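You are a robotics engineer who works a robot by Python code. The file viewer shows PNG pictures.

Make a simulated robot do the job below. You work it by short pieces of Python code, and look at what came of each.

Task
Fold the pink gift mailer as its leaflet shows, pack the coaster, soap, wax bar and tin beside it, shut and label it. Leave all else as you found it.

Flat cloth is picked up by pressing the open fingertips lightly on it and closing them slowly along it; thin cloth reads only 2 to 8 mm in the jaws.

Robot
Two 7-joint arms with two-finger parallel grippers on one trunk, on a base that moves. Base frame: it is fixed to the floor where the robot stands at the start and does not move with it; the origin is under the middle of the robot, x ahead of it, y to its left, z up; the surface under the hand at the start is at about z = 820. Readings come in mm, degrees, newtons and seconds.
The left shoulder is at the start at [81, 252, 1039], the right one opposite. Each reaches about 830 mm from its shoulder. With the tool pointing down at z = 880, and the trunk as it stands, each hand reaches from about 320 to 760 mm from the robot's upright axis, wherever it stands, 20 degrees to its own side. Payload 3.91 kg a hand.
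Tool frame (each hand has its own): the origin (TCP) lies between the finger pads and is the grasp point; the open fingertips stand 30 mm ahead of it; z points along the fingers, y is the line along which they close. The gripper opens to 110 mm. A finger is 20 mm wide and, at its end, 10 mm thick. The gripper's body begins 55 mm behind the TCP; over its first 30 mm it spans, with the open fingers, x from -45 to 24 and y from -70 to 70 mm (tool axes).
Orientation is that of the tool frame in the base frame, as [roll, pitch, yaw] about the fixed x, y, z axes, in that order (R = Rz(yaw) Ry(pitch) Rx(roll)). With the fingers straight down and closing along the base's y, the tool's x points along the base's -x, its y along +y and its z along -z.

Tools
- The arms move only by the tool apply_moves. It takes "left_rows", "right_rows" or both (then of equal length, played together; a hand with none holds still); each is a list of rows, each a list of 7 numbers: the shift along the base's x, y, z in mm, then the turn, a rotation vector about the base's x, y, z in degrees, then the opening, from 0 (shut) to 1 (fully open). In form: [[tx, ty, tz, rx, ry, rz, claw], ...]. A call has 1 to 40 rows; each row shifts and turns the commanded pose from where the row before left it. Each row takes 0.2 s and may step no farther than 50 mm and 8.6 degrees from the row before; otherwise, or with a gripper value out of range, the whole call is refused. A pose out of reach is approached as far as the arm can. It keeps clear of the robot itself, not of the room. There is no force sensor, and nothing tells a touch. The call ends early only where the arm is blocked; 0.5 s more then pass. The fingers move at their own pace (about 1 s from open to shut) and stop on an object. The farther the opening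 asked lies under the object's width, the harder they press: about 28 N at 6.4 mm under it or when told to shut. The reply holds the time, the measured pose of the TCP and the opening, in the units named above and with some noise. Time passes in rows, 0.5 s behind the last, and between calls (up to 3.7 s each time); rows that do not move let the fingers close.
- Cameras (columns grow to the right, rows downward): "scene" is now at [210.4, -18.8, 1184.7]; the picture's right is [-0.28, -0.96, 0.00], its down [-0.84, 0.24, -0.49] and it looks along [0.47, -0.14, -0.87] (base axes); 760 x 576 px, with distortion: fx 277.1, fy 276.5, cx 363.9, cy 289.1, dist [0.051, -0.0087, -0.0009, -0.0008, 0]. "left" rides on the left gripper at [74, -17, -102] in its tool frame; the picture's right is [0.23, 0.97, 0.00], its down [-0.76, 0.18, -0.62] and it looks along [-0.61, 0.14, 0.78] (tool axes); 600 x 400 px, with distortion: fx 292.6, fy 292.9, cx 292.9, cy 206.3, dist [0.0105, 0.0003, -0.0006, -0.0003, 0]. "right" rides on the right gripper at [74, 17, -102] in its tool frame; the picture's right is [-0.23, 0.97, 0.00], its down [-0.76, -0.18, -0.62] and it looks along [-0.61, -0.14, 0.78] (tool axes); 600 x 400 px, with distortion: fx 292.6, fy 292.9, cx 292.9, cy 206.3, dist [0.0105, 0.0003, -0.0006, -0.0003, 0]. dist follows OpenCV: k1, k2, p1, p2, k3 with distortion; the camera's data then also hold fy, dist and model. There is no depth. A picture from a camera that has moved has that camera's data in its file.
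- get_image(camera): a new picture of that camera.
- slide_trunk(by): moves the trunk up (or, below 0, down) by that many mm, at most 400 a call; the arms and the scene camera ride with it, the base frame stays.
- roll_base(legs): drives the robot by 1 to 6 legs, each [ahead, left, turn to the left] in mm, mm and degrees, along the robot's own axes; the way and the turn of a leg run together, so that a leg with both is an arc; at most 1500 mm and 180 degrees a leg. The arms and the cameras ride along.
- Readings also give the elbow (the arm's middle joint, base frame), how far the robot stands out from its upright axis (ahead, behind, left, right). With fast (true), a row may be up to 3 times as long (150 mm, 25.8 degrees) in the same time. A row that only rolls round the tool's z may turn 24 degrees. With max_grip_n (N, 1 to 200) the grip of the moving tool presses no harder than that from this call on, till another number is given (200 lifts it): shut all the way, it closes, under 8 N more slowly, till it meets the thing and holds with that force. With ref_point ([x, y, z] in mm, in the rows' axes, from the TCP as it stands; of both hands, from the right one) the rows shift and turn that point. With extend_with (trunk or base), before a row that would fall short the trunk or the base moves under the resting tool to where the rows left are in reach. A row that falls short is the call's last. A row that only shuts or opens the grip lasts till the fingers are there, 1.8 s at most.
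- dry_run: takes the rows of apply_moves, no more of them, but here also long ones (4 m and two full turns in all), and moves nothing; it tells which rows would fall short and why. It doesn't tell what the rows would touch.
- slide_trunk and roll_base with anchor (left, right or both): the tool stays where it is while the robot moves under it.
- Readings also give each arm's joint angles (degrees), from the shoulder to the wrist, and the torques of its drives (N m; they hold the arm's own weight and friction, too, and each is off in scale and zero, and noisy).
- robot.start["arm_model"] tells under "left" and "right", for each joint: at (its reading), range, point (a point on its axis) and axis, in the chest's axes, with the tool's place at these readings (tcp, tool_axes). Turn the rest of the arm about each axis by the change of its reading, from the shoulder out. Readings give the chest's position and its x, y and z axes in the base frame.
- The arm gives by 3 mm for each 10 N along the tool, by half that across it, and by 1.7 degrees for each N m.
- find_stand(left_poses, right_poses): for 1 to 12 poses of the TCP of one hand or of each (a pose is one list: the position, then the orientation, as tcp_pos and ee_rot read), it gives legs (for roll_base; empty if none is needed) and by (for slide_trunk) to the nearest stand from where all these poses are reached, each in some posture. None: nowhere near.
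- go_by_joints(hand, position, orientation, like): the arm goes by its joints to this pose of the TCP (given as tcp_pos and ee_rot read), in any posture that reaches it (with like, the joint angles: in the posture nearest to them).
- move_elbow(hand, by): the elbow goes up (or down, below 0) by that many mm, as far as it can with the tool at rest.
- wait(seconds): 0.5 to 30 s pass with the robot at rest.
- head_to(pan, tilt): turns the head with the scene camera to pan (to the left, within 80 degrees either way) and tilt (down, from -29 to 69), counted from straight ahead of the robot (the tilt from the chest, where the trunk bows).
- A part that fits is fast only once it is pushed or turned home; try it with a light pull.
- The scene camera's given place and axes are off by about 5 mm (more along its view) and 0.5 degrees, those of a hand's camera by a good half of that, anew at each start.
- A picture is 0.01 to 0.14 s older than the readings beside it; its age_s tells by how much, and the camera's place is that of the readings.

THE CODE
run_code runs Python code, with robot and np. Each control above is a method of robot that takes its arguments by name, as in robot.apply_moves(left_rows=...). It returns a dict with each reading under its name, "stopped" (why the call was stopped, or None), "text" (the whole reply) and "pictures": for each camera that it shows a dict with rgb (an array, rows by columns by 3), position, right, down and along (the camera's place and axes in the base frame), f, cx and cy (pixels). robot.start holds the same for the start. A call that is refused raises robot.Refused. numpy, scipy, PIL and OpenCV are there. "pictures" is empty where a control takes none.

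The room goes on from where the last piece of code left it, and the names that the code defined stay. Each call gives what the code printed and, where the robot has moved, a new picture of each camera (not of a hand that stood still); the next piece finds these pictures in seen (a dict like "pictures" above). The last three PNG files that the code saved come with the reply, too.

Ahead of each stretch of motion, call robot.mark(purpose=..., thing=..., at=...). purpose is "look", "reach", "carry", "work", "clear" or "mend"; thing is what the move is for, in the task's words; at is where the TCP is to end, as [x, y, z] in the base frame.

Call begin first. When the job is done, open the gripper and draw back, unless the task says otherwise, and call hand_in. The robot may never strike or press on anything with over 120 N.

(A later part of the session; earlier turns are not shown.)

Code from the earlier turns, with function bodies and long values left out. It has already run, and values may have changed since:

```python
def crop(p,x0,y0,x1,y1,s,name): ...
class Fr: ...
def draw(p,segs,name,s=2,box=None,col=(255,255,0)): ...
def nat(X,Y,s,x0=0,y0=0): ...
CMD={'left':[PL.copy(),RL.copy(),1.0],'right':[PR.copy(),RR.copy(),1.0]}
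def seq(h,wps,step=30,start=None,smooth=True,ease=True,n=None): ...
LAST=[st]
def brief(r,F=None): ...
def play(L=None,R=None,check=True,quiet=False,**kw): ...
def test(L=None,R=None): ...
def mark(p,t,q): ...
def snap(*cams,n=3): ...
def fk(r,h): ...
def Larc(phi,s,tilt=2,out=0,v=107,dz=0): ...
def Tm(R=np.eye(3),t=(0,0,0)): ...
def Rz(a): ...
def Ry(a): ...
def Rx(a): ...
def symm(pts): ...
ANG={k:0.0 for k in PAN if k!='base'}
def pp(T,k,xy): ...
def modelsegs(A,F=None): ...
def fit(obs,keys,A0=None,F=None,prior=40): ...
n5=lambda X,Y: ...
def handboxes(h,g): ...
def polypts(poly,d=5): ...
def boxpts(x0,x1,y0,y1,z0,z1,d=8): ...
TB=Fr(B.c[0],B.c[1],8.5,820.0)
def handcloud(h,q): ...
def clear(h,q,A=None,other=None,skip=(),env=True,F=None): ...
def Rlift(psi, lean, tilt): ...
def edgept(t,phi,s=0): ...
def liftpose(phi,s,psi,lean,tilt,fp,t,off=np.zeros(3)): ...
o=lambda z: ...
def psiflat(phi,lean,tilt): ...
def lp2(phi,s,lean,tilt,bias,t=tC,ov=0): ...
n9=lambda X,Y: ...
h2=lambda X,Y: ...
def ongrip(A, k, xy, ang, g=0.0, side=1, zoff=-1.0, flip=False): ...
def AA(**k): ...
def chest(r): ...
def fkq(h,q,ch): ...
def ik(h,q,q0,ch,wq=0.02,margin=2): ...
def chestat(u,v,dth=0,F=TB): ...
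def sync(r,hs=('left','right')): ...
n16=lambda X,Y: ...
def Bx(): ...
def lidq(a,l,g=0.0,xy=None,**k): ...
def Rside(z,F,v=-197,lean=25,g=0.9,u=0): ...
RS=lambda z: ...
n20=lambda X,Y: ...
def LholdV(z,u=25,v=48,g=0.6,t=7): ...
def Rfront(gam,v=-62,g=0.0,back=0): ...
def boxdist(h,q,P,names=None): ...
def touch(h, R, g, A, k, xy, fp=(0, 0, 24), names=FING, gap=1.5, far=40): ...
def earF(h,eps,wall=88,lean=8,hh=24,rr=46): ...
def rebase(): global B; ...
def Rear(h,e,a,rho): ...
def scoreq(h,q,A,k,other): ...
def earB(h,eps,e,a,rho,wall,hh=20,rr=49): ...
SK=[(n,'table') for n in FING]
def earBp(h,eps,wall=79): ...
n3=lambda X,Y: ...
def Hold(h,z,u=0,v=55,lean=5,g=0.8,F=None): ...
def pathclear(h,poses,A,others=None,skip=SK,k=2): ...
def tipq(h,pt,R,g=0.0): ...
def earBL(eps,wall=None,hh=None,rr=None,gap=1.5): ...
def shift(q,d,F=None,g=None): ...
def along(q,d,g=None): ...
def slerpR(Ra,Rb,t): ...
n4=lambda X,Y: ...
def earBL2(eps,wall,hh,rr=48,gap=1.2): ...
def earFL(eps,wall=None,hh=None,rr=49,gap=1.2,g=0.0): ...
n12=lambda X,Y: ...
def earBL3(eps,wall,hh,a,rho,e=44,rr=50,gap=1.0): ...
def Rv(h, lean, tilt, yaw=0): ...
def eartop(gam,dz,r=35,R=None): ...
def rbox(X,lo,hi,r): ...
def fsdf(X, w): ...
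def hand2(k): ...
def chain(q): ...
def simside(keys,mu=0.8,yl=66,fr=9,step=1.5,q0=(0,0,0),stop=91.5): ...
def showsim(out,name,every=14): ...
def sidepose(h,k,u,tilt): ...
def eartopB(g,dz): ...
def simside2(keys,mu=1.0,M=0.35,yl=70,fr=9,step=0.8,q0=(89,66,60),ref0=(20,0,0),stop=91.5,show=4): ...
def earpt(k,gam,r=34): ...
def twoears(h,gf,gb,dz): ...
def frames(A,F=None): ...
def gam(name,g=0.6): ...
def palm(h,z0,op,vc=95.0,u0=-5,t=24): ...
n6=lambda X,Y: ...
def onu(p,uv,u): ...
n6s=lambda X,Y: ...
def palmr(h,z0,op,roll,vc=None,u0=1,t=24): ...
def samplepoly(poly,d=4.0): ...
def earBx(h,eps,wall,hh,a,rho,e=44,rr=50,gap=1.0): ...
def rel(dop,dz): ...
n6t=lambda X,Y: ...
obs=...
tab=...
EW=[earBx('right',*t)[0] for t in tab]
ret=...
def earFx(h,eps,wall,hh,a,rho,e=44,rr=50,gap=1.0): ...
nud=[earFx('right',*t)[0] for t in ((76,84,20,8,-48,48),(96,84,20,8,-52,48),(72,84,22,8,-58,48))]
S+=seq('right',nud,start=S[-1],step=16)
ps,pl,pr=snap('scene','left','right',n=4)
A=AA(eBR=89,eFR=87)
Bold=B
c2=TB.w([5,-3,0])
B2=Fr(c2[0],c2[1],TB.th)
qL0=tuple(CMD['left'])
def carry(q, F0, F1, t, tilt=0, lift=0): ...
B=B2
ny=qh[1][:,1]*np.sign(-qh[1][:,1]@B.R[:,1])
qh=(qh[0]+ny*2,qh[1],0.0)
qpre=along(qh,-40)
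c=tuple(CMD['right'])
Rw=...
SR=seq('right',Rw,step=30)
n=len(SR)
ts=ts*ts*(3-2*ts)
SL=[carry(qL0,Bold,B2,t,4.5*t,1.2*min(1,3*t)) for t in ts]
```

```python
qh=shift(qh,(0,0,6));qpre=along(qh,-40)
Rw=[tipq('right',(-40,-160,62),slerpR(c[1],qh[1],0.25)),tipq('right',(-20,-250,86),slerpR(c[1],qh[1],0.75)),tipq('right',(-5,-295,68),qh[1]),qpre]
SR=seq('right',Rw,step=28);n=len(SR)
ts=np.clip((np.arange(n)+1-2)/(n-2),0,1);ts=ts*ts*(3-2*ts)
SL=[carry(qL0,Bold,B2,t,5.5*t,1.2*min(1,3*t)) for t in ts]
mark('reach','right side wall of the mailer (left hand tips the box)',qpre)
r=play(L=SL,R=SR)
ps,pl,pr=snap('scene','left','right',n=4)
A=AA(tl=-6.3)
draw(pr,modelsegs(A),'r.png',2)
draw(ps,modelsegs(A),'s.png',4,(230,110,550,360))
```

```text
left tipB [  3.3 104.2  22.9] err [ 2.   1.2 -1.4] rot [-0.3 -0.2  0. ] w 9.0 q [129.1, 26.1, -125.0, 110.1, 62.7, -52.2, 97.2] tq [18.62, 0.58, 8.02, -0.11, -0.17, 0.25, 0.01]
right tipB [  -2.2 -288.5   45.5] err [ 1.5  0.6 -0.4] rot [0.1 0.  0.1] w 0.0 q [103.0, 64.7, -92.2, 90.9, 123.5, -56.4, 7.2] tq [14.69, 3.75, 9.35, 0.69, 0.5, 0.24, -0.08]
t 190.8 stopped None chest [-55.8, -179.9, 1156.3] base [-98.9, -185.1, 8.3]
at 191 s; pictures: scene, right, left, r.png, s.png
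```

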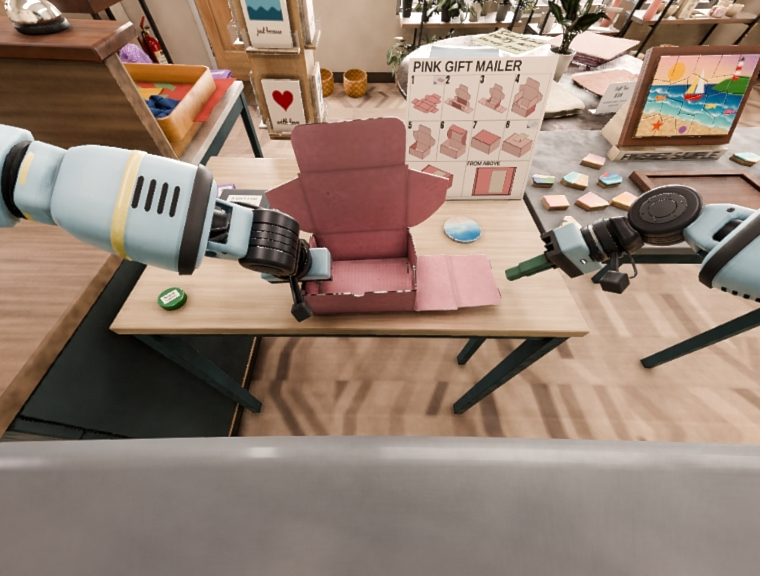

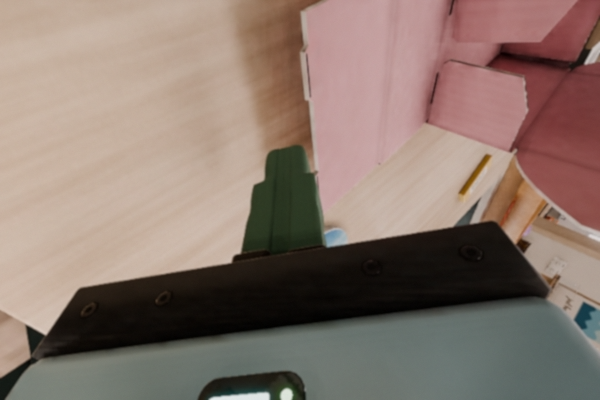

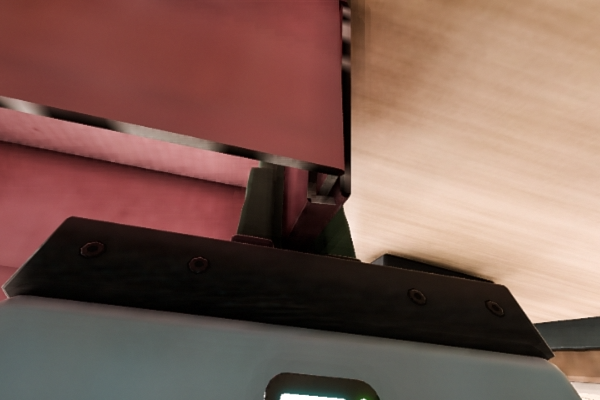

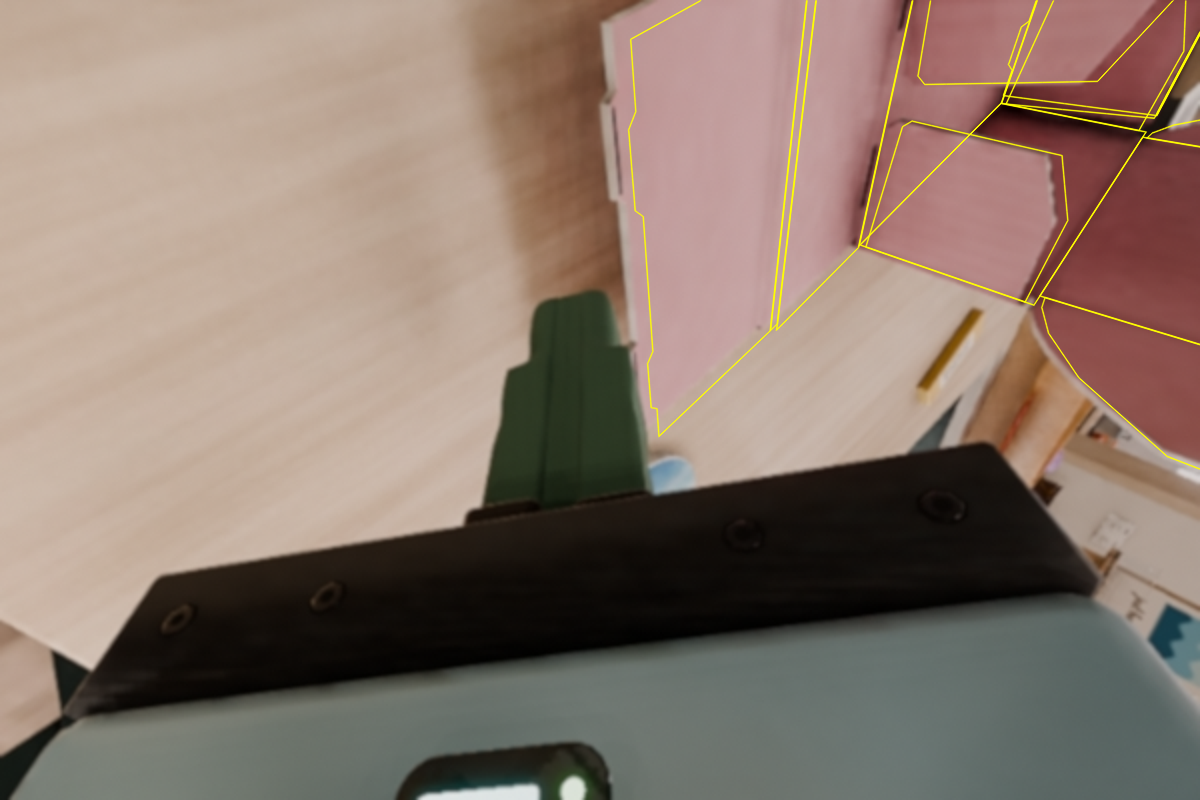

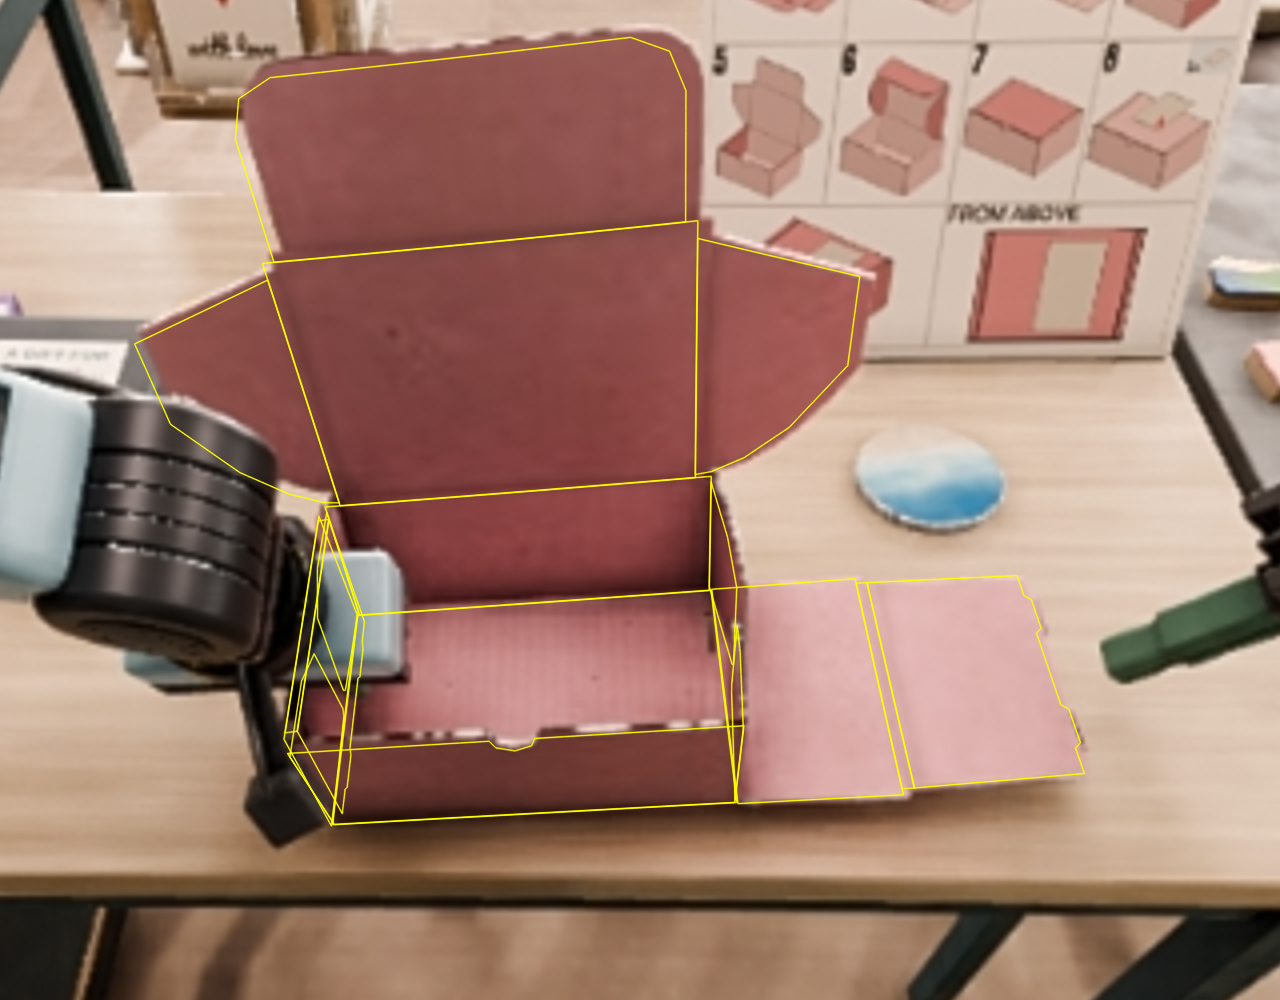

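```python
n4b=lambda X,Y: nat(X,Y,4,230,110)
obs=[(pr,'iR',(78.5,-63.5),h2(607,23)),(pr,'iR',(81.5,-46),h2(605,104)),(pr,'iR',(81.5,-26),h2(613,198)),(pr,'base',(69.3,-101),h2(858,246)),(pr,'eBR',(64,60),h2(1049,153)),(pr,'eBR',(61,3),h2(893,126)),(pr,'oR',(78.5,70),h2(760,332)),(pr,'back',(78.5,-100),h2(1027,300)),
     (ps,'iR',(78.5,-63.5),n4b(1087,776)),(ps,'iR',(78.5,63.5),n4b(1024,576)),(ps,'oR',(78.5,-70),n4b(909,797))]
A=fit(obs,['eBR','back','du','dv','dth','tl','oR'],AA(tl=-6))
print(np.round(B.l(pp(frames(A),'iR',(78.5,0))),1))
print(clear('right',qh,A)[:5])
```

```text
{'eBR': 83.1, 'back': 85.8, 'du': 0.6, 'dv': -3.0, 'dth': -0.9, 'tl': -5.9, 'oR': -0.7} res [[-0.2, -0.5], [0.2, 5.4], [0.1, 0.0], [-3.1, 0.3], [0.6, -0.3], [-1.2, 0.1], [2.5, -1.9], [0.4, 2.0], [0.1, 2.0], [-0.1, 2.3], [-0.5, 1.0]]
[[  -3.4 -265.5   37.4]]
[(1.7, 'f+tip', 'iR'), (5.8, 'f+', 'iR'), (7.8, 'f-tip', 'table'), (11.5, 'f-tip', 'iR'), (13.8, 'f-', 'iR')]
at 191 s; pictures: none, as the robot has not moved
```

```python
ANG.update(eBR=83.5,back=85,du=0.6,dv=-3.0,dth=-0.9)
qh2=(qh[0]+ny*2,qh[1],0.0)
rebase();B3=B
S1=seq('right',[qh2],n=3,ease=False)
KR=[(253,30,42,0),(234,60,45,8),(194,84,46,28),(152,96,46,42),(114,103,46,44)]
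WR=[sidepose('right',k,0,t) for k,t in zip(KR,(8,8,8,8,8))]
S2=seq('right',WR,start=qh2,step=22)
SR=S1+S2
c=tuple(CMD['left'])
SL=[c]*3+[carry(qL0,Bold,B2,1,t,l) for t,l in((4.2,1.2),(2,0.8),(0,0),(-0.7,-1.5))]
mark('work','right side wall of the mailer',SR[-1])
r=play(L=SL,R=SR)
ps,pl,pr=snap('scene','left','right',n=4)
A=AA(oR=84,sR=5,iR=5)
draw(pr,modelsegs(A),'r.png',2)
draw(ps,modelsegs(A),'s.png',4,(230,110,550,360))
```

```text
B [ 5.6 -6.   0. ] -0.9
left tipB [  0.5 101.9  21.4] err [ 1.3 -1.4 -0.1] rot [-0.5 -0.2 -0.2] w 9.0 q [130.4, 21.5, -126.1, 108.6, 65.2, -56.6, 96.8] tq [16.46, -0.31, 7.17, -0.27, -0.25, 0.1, 0.15]
right tipB [   2.3 -132.4   83.7] err [-0.5  0.4 -0.1] rot [ 0.1 -0.1 -0.1] w 43.5 q [108.8, 52.8, -95.9, 100.0, 119.0, -43.8, 27.4] tq [16.5, 1.7, 9.92, 0.87, 0.48, 0.55, -0.12]
t 194.3 stopped None chest [-55.6, -179.6, 1154.7] base [-98.9, -185.1, 8.3]
at 194 s; pictures: scene, right, left, r.png, s.png
```

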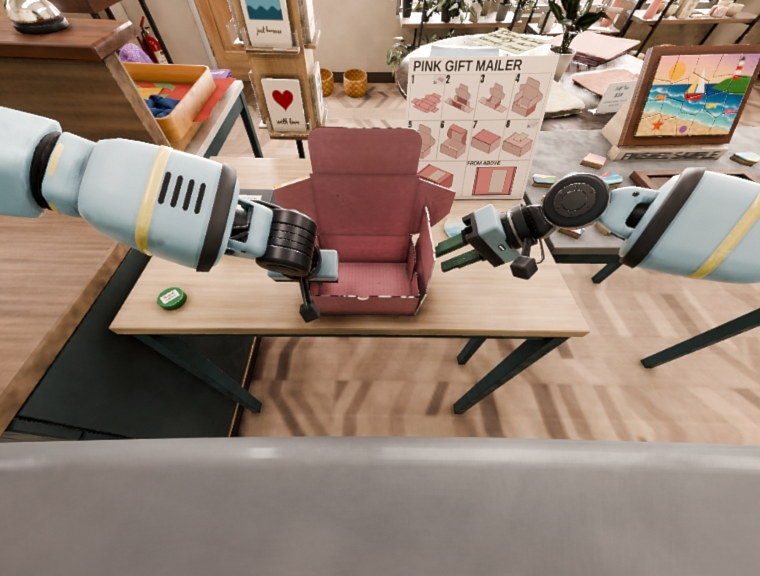

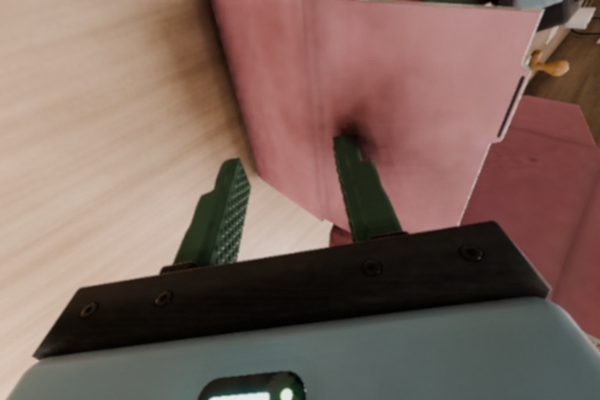

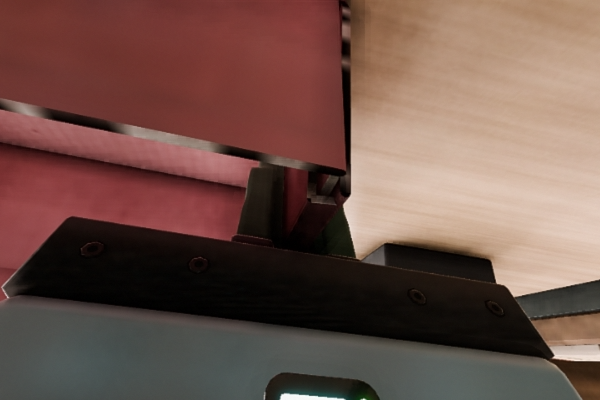

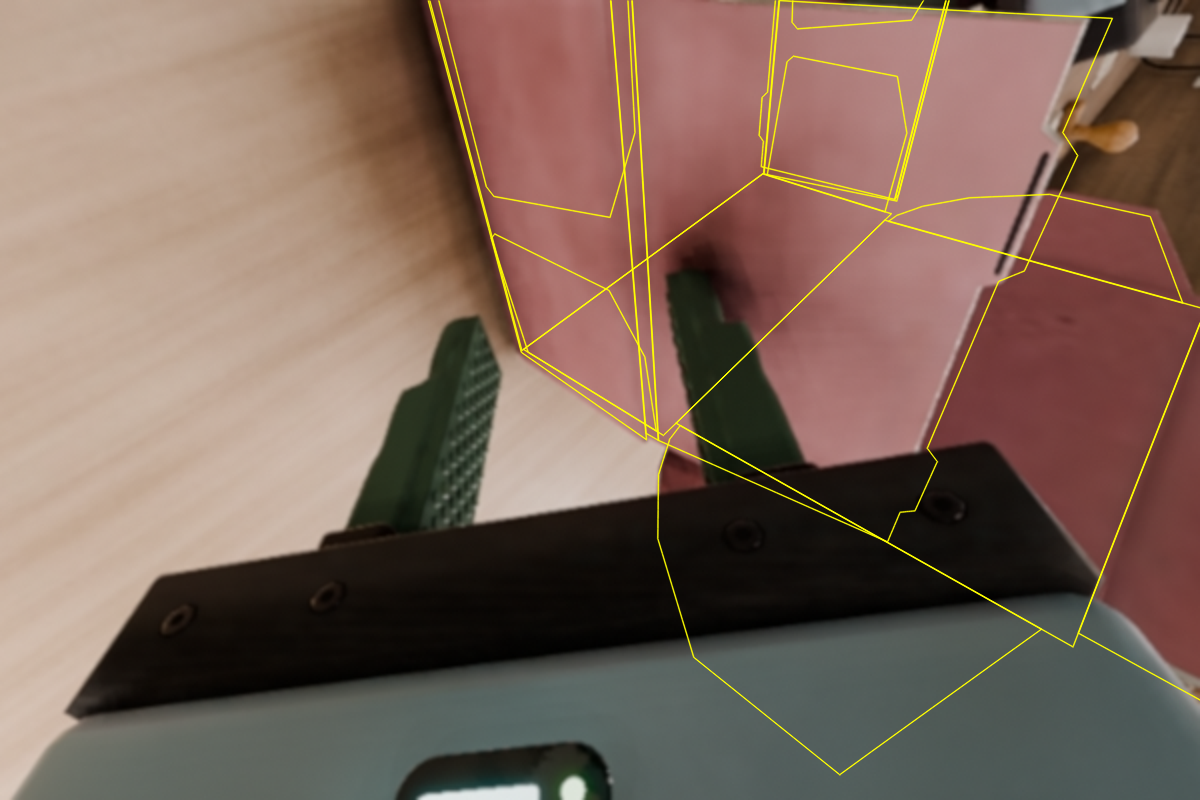

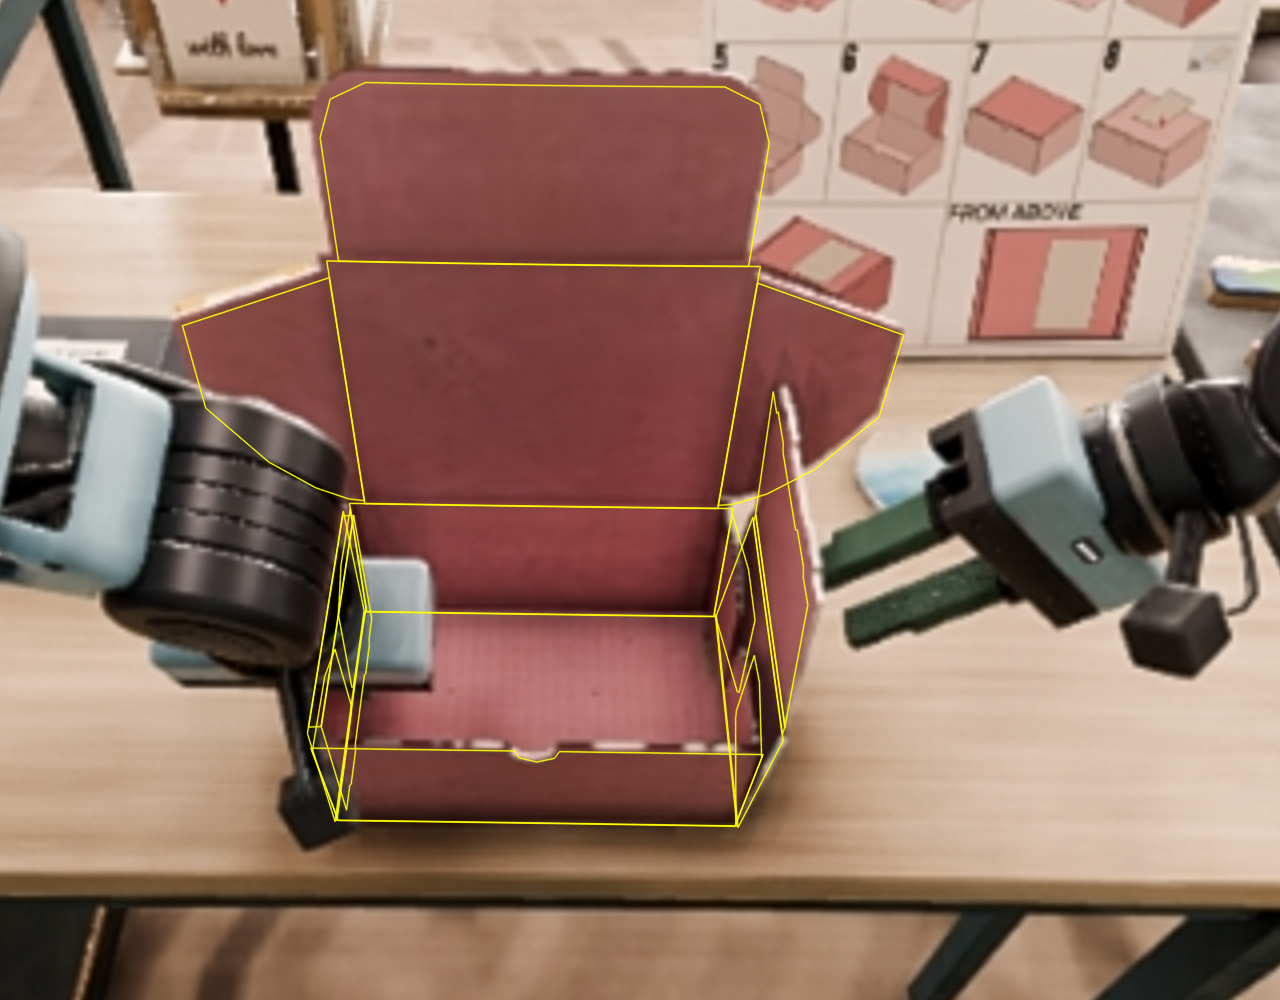

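```python
KR2=[(98,116,46,48),(76,115,46,52),(59,100,36,52),(52,80,17,51),(56,61,4,43),(67,52,0.5,32)]
WR2=[sidepose('right',k,0,t) for k,t in zip(KR2,(9,10,13,17,21,24))]
for q in WR2: print(np.round(B.l(q[0])),clear('right',q,AA(oR=89),other=CMD['left'],skip=SK+['oR','sR','iR','eFR','eBR'])[:3])
S=seq('right',WR2,step=19)
mark('work','right inner wall of the mailer',S[-1])
r0=LAST[0]
r=play(R=S)
ps,pl,pr=snap('scene','left','right',n=4)
A=AA(oR=89,sR=60,iR=85)
draw(pr,modelsegs(A),'r.png',2)
crop(pr,200,60,400,260,5,'r2.png');gam('r2.png')
draw(ps,modelsegs(A),'s.png',4,(230,110,550,360))
```

```text
[   0. -140.  116.] [(48.7, 'plug', 'wR'), (64.1, 'f-tip', 'wR'), (64.8, 'rail', 'wR')]
[   0. -119.  114.] [(44.8, 'plug', 'wR'), (60.0, 'neck', 'wR'), (60.6, 'rail', 'wR')]
[  -1. -102.  106.] [(47.1, 'plug', 'wR'), (57.5, 'f-tip', 'back'), (59.1, 'f-tip', 'base')]
[ -6. -90.  99.] [(58.8, 'f-tip', 'base'), (60.6, 'plug', 'wR'), (60.7, 'f-tip', 'back')]
[-10. -85.  87.] [(52.8, 'f-tip', 'base'), (54.7, 'f+', 'front'), (55.1, 'f-', 'front')]
[-12. -88.  79.] [(45.2, 'rail', 'front'), (46.2, 'f-tip', 'base'), (46.4, 'f+tip', 'base')]
left tipB [1.000e-01 1.025e+02 2.140e+01] err [ 0.9 -0.9 -0.2] rot [-0.3 -0.4 -0.1] w 9.0 q [131.1, 21.6, -125.9, 109.0, 65.4, -57.0, 96.8] tq [16.62, -0.46, 7.27, 0.29, 0.08, 0.51, -0.06]
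right tipB [  0.4 -85.4  52.5] err [0.3 2.6 0.7] rot [ 0.1 -0.2  0.1] w 30.2 q [131.0, 23.5, -119.7, 110.1, 68.2, -62.3, 95.0] tq [15.1, 1.46, 6.69, -0.97, -0.23, -0.06, -0.09]
t 198.0 stopped None chest [-54.6, -179.5, 1151.1] base [-98.9, -185.0, 8.3]
at 198 s; pictures: scene, right, r.png, r2.png, s.png
```

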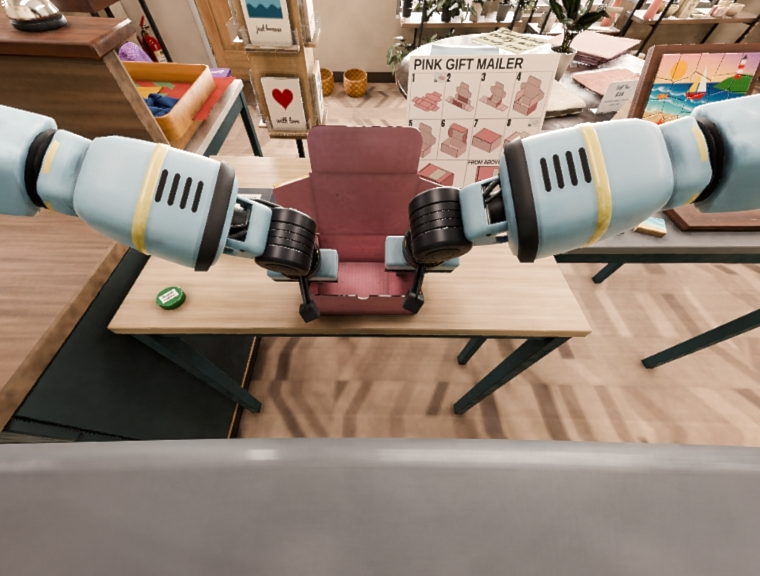

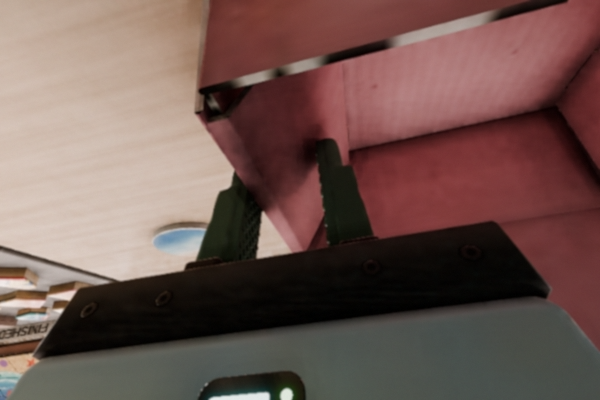

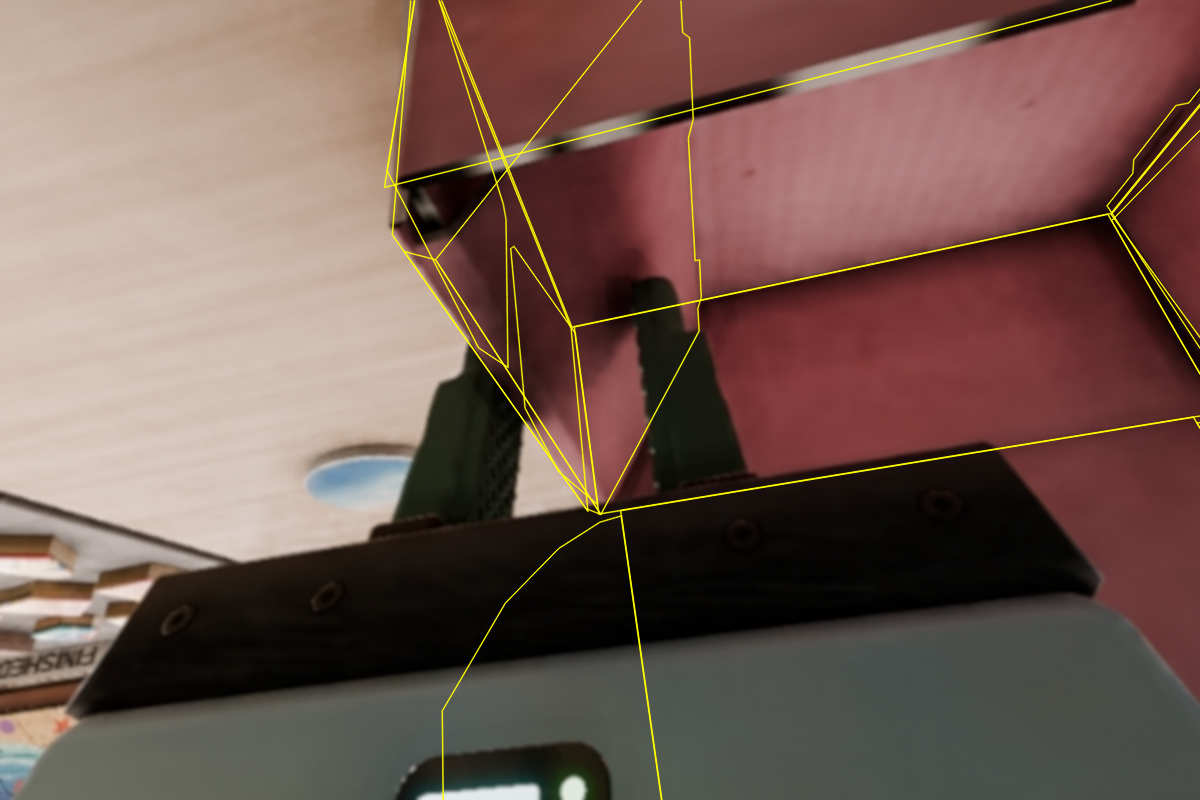

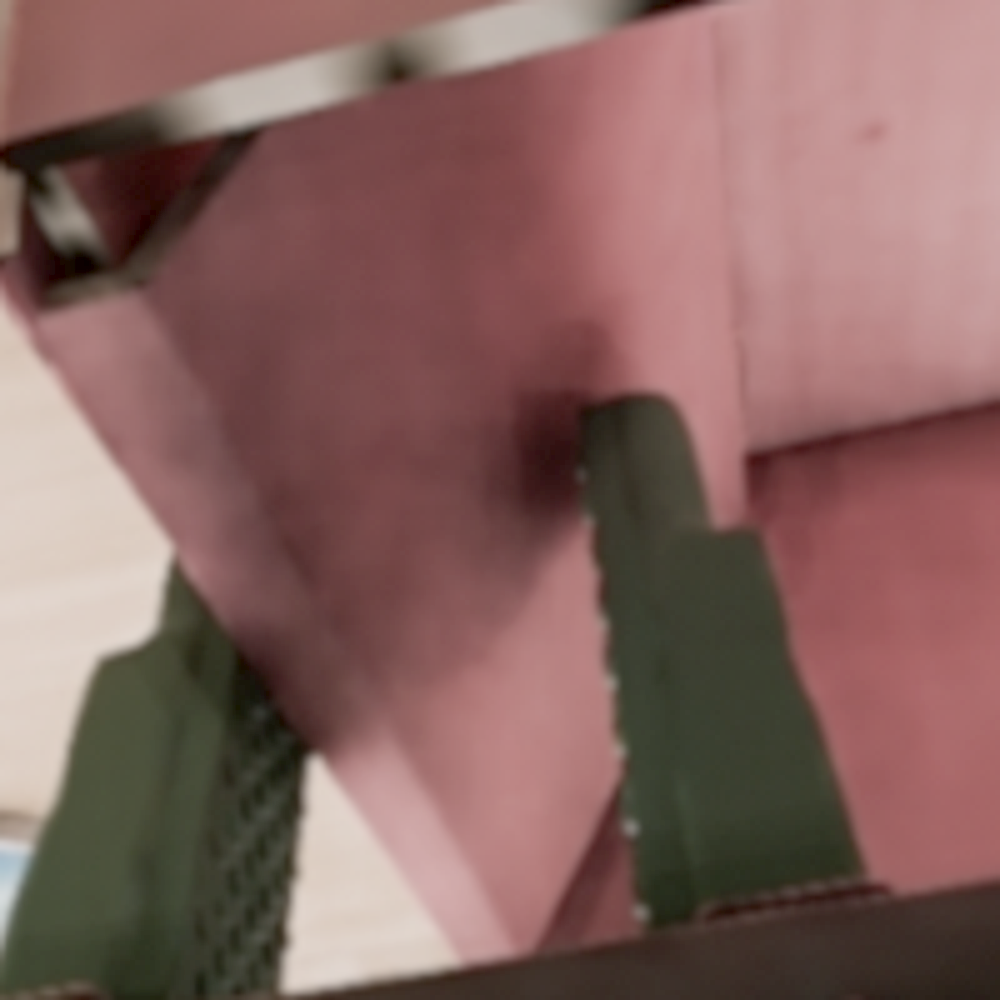

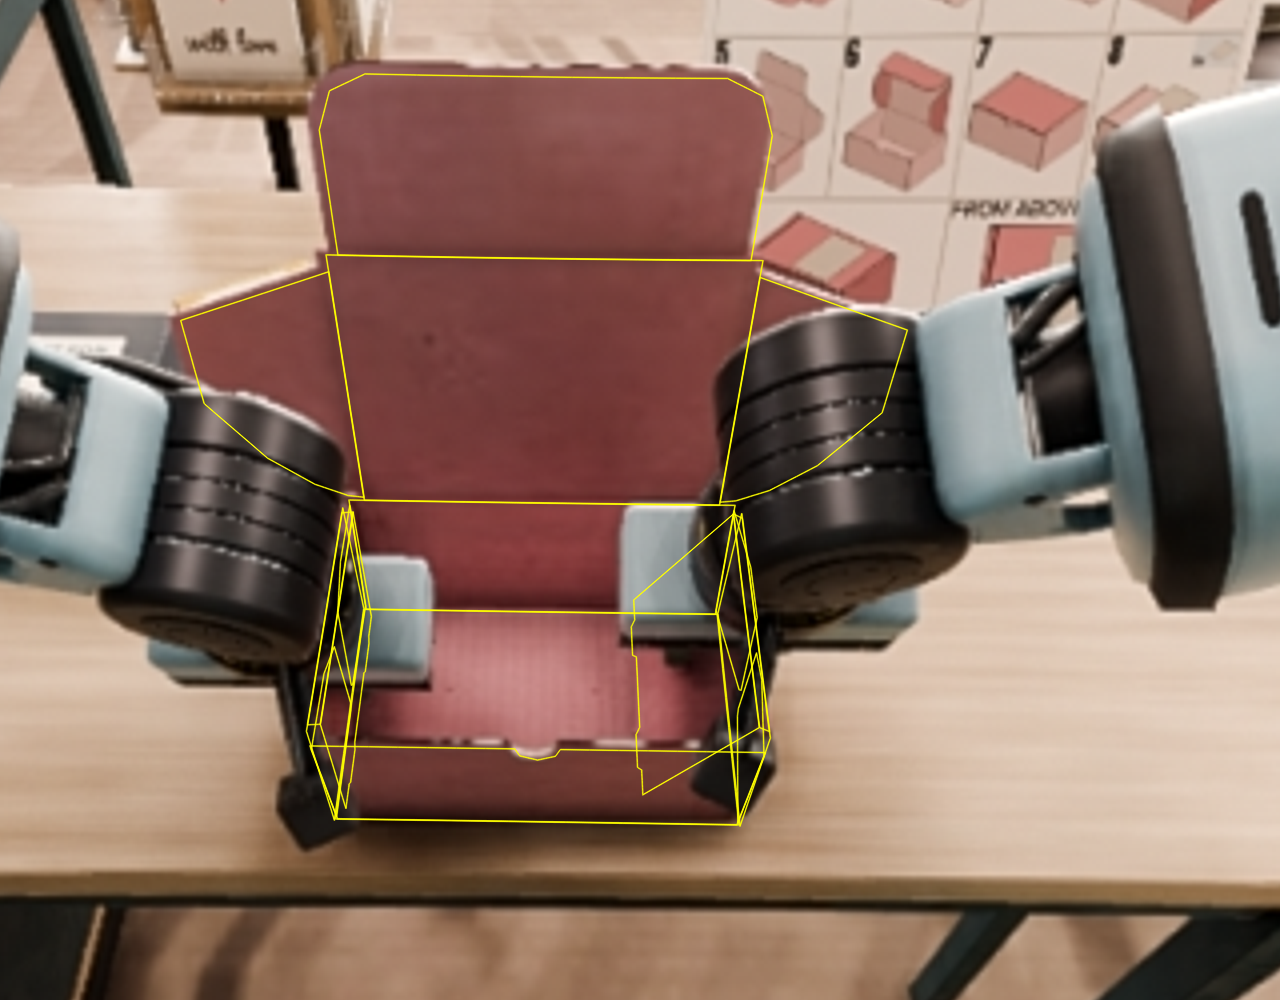

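```python
VR=99.8
S=seq('right',[palm('right',40,26,VR-8.5,u0=0),palm('right',30,20,VR-5.5,u0=0),palm('right',26,14,VR-2.5,u0=0),palm('right',25,8,VR,u0=0)],n=7)
r=play(R=S)
ps,pl,pr=snap('scene','left','right',n=6)
crop(pr,200,120,360,280,6,'r2.png');gam('r2.png',0.5)
```

```text
left tipB [  0.  101.9  21.5] err [ 0.9 -1.3 -0.1] rot [-0.7 -0.3 -0.3] w 9.0 q [130.9, 21.6, -125.8, 108.7, 65.5, -56.7, 96.6] tq [16.73, 0.27, 5.99, 0.75, 0.56, -0.33, -0.08]
right tipB [ -0.6 -93.1  39.4] err [-0.9  5.9 14.2] rot [ 1.6 -0.8  0.3] w 17.5 q [129.0, 25.2, -120.3, 110.7, 64.6, -60.9, 96.2] tq [4.5, 3.17, -5.23, -0.23, 1.48, -1.82, -0.36]
t 199.5 stopped None chest [-56.5, -179.1, 1151.1] base [-98.9, -185.0, 8.3]
at 200 s; pictures: scene, right, r2.png
```

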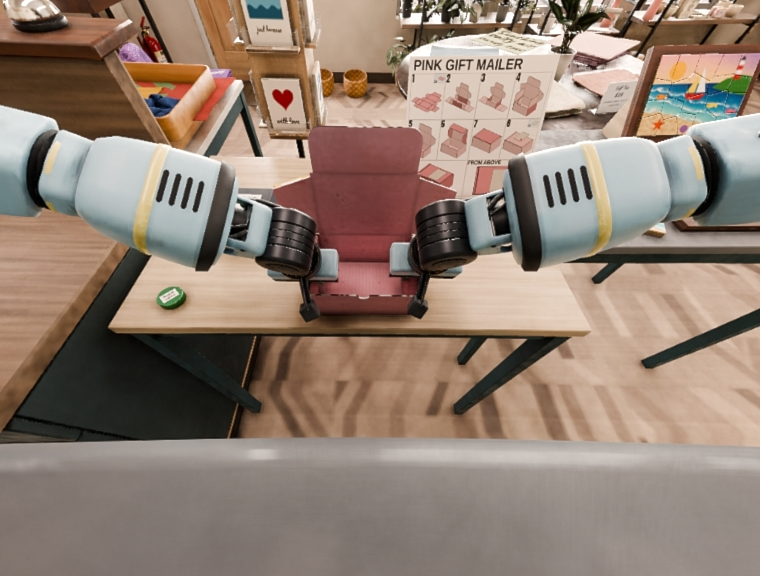

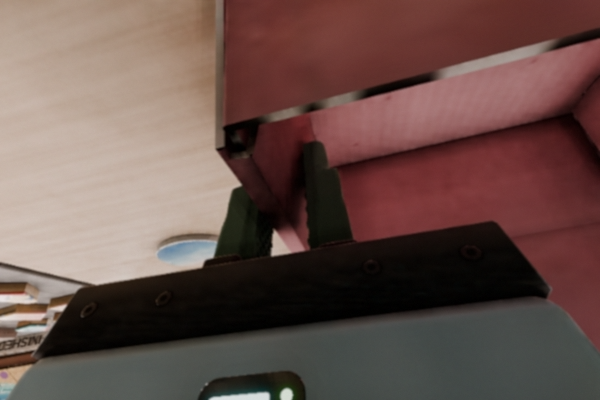

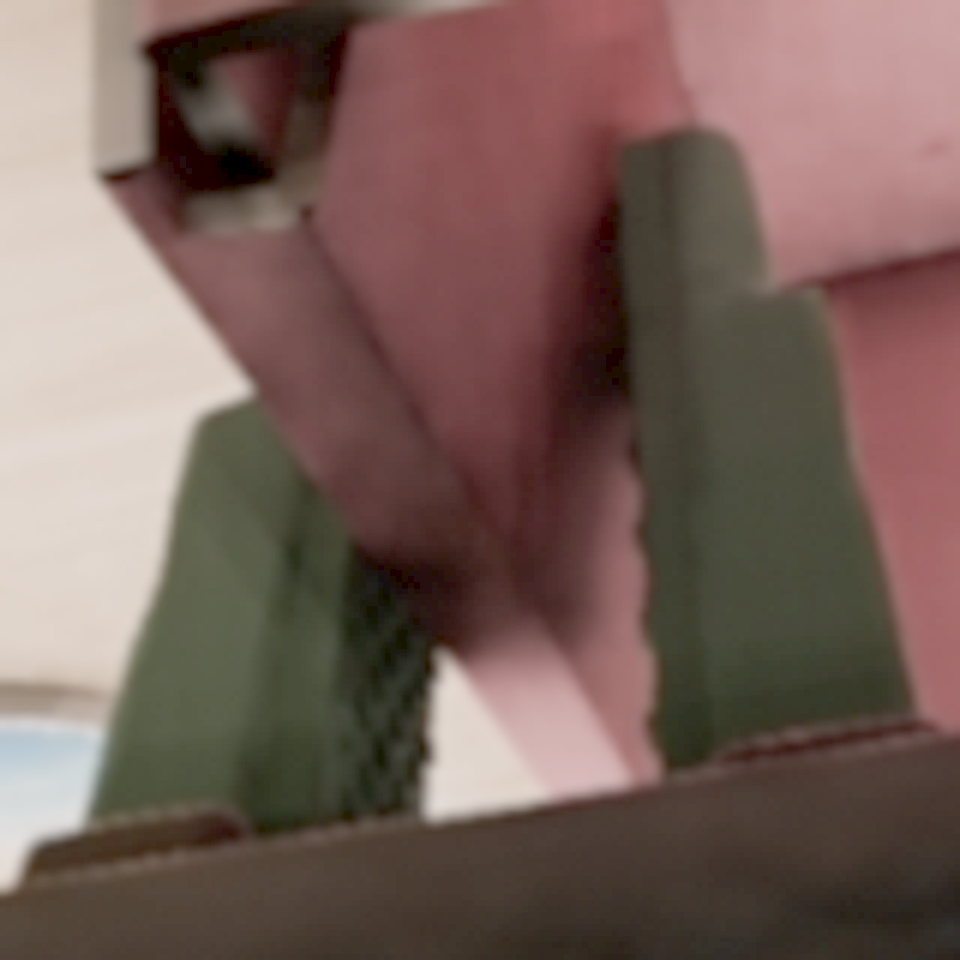

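```python
S=[palm('right',33,10,VR-3,u0=0),palm('right',40,8,VR-2,u0=0),palm('right',42.5,8,VR-0.5,u0=0),palm('right',42.5,7.5,VR,u0=0)]
r=play(R=S)
ps,pl,pr=snap('scene','left','right',n=6)
crop(pr,200,110,360,270,6,'r2.png');gam('r2.png',0.5)
```

```text
left tipB [-0.3 99.8 22.5] err [ 0.5 -3.3  0.9] rot [-1.1 -0.4 -0.3] w 9.0 q [130.7, 21.6, -125.8, 108.9, 65.1, -56.4, 96.9] tq [16.69, 2.42, 5.02, -1.5, -0.06, -1.17, -0.19]
right tipB [ -1.1 -96.9  41.1] err [-1.2  2.5 -1.4] rot [ 0.9 -0.1  0. ] w 14.0 q [130.0, 24.9, -121.0, 110.8, 66.2, -61.1, 95.7] tq [17.39, 2.65, 6.15, -1.81, -0.32, -1.41, -0.28]
t 200.4 stopped None chest [-54.5, -180.3, 1152.5] base [-98.9, -185.2, 8.3]
at 200 s; pictures: scene, right, r2.png
```

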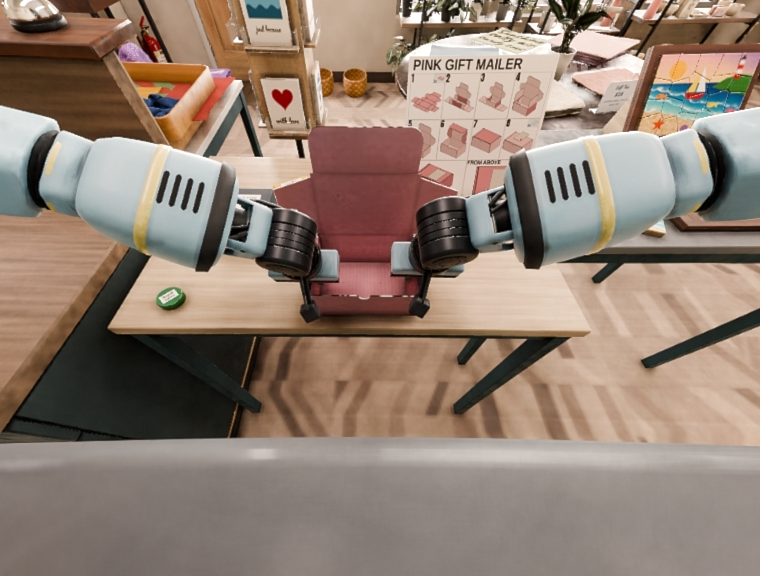

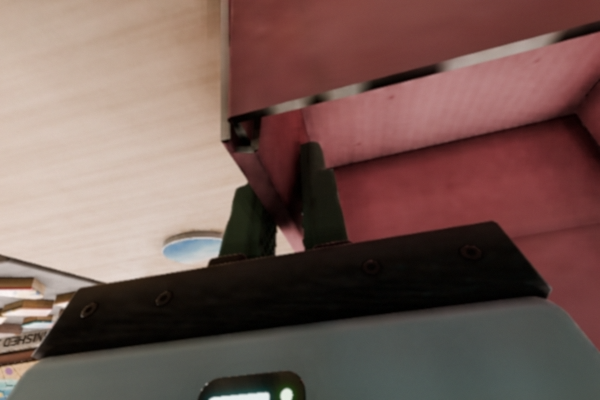

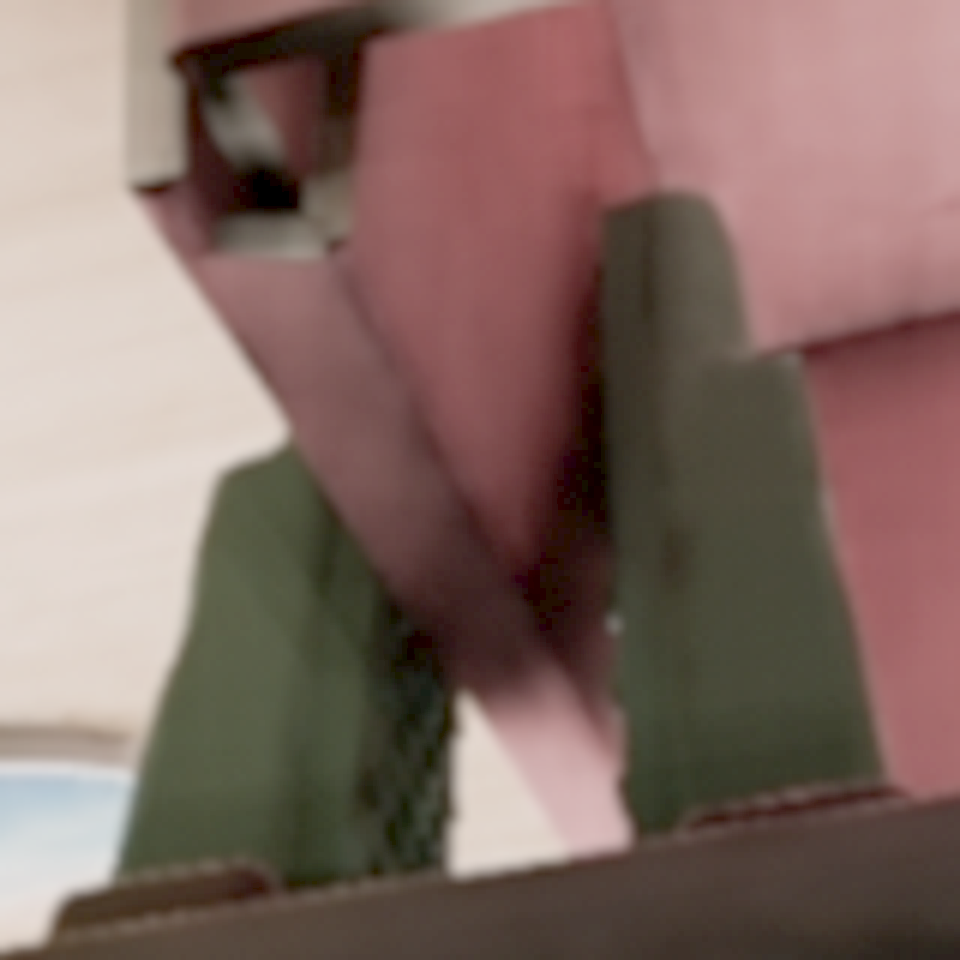

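```python
S=[palm('right',41,21,VR-5.5,u0=0),palm('right',36,21,VR-5.5,u0=0),palm('right',26,21,VR-5.5,u0=0),palm('right',19,21,VR-5.5,u0=0),palm('right',19,15,VR-3.5,u0=0),palm('right',19.5,9,VR-1.2,u0=0),palm('right',19.5,4,VR-0.8,u0=0)]
r=play(R=S)
ps,pl,pr=snap('scene','left','right',n=6)
crop(pr,180,130,340,290,6,'r2.png');gam('r2.png',0.5)
```

```text
left tipB [  0.  102.   22.4] err [ 0.9 -1.2  0.8] rot [-0.7 -0.3 -0.2] w 9.0 q [130.7, 21.6, -125.9, 108.8, 65.2, -56.7, 96.9] tq [16.94, 0.92, 5.68, -0.75, -0.24, -0.54, 0.03]
right tipB [  1.4 -98.3  19.4] err [ 1.4  0.6 -0.1] rot [ 0.  -0.1  0.2] w 8.7 q [127.0, 24.0, -121.8, 109.3, 63.3, -60.9, 96.4] tq [16.84, 1.99, 7.09, -0.98, -0.38, -0.66, -0.05]
t 202.7 stopped None chest [-54.6, -180.2, 1152.7] base [-98.9, -185.1, 8.3]
at 203 s; pictures: scene, right, r2.png
```

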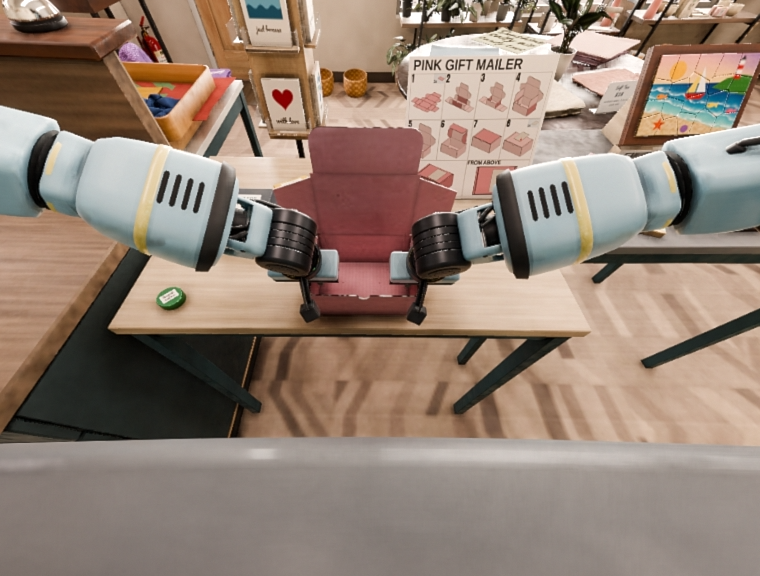

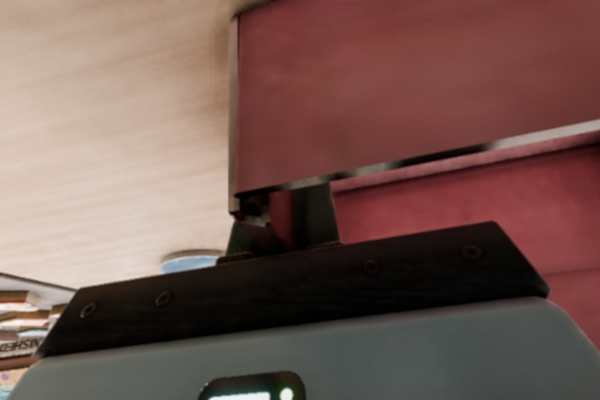

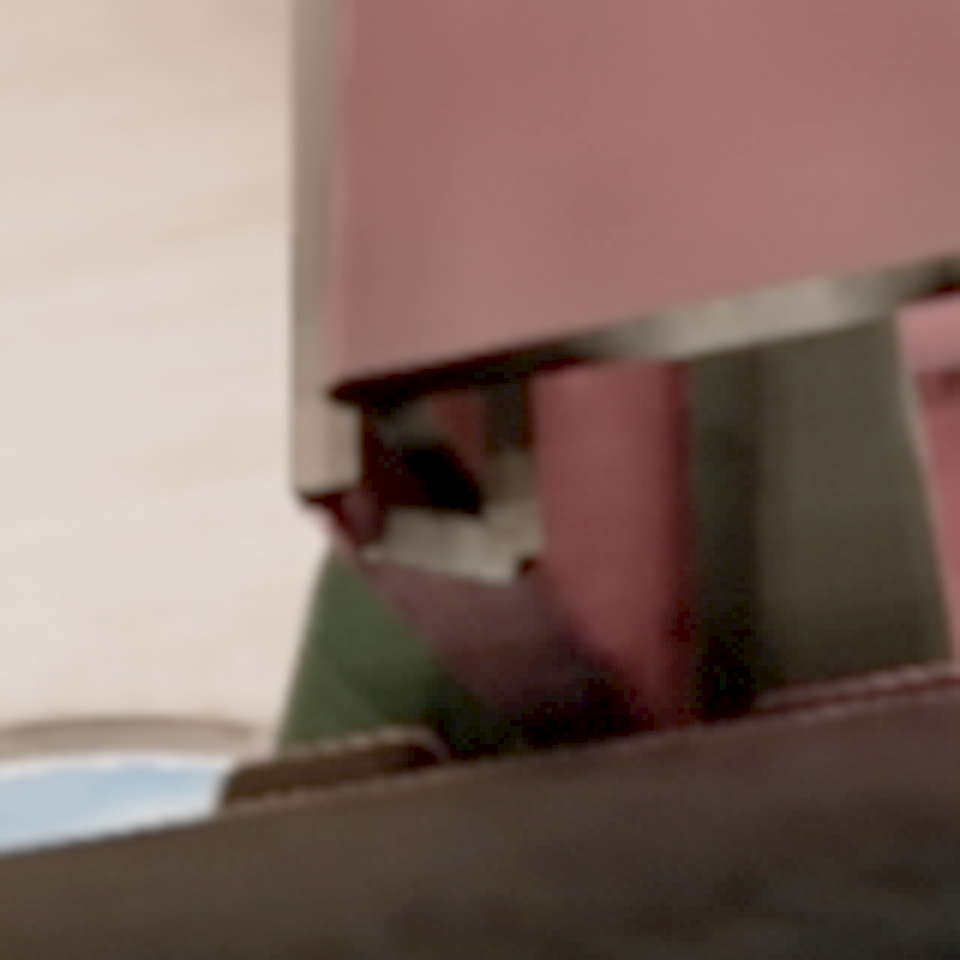

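```python
import inspect
ps,pl,pr=snap('scene','left','right')
crop(pr,0,0,600,400,2,'a.png');gam('a.png')
crop(ps,200,150,560,450,3,'b.png')
crop(pr,180,130,340,290,6,'c.png');gam('c.png')
brief(LAST[0])
```

```text
left tipB [  0.  102.   22.4] err [ 0.9 -1.2  0.8] rot [-0.7 -0.3 -0.2] w 9.0 q [130.7, 21.6, -125.9, 108.8, 65.2, -56.7, 96.9] tq [16.94, 0.92, 5.68, -0.75, -0.24, -0.54, 0.03]
right tipB [  1.4 -98.3  19.4] err [ 1.4  0.6 -0.1] rot [ 0.  -0.1  0.2] w 8.7 q [127.0, 24.0, -121.8, 109.3, 63.3, -60.9, 96.4] tq [16.84, 1.99, 7.09, -0.98, -0.38, -0.66, -0.05]
t 202.7 stopped None chest [-54.6, -180.2, 1152.7] base [-98.9, -185.1, 8.3]
at 203 s; pictures: a.png, b.png, c.png
```

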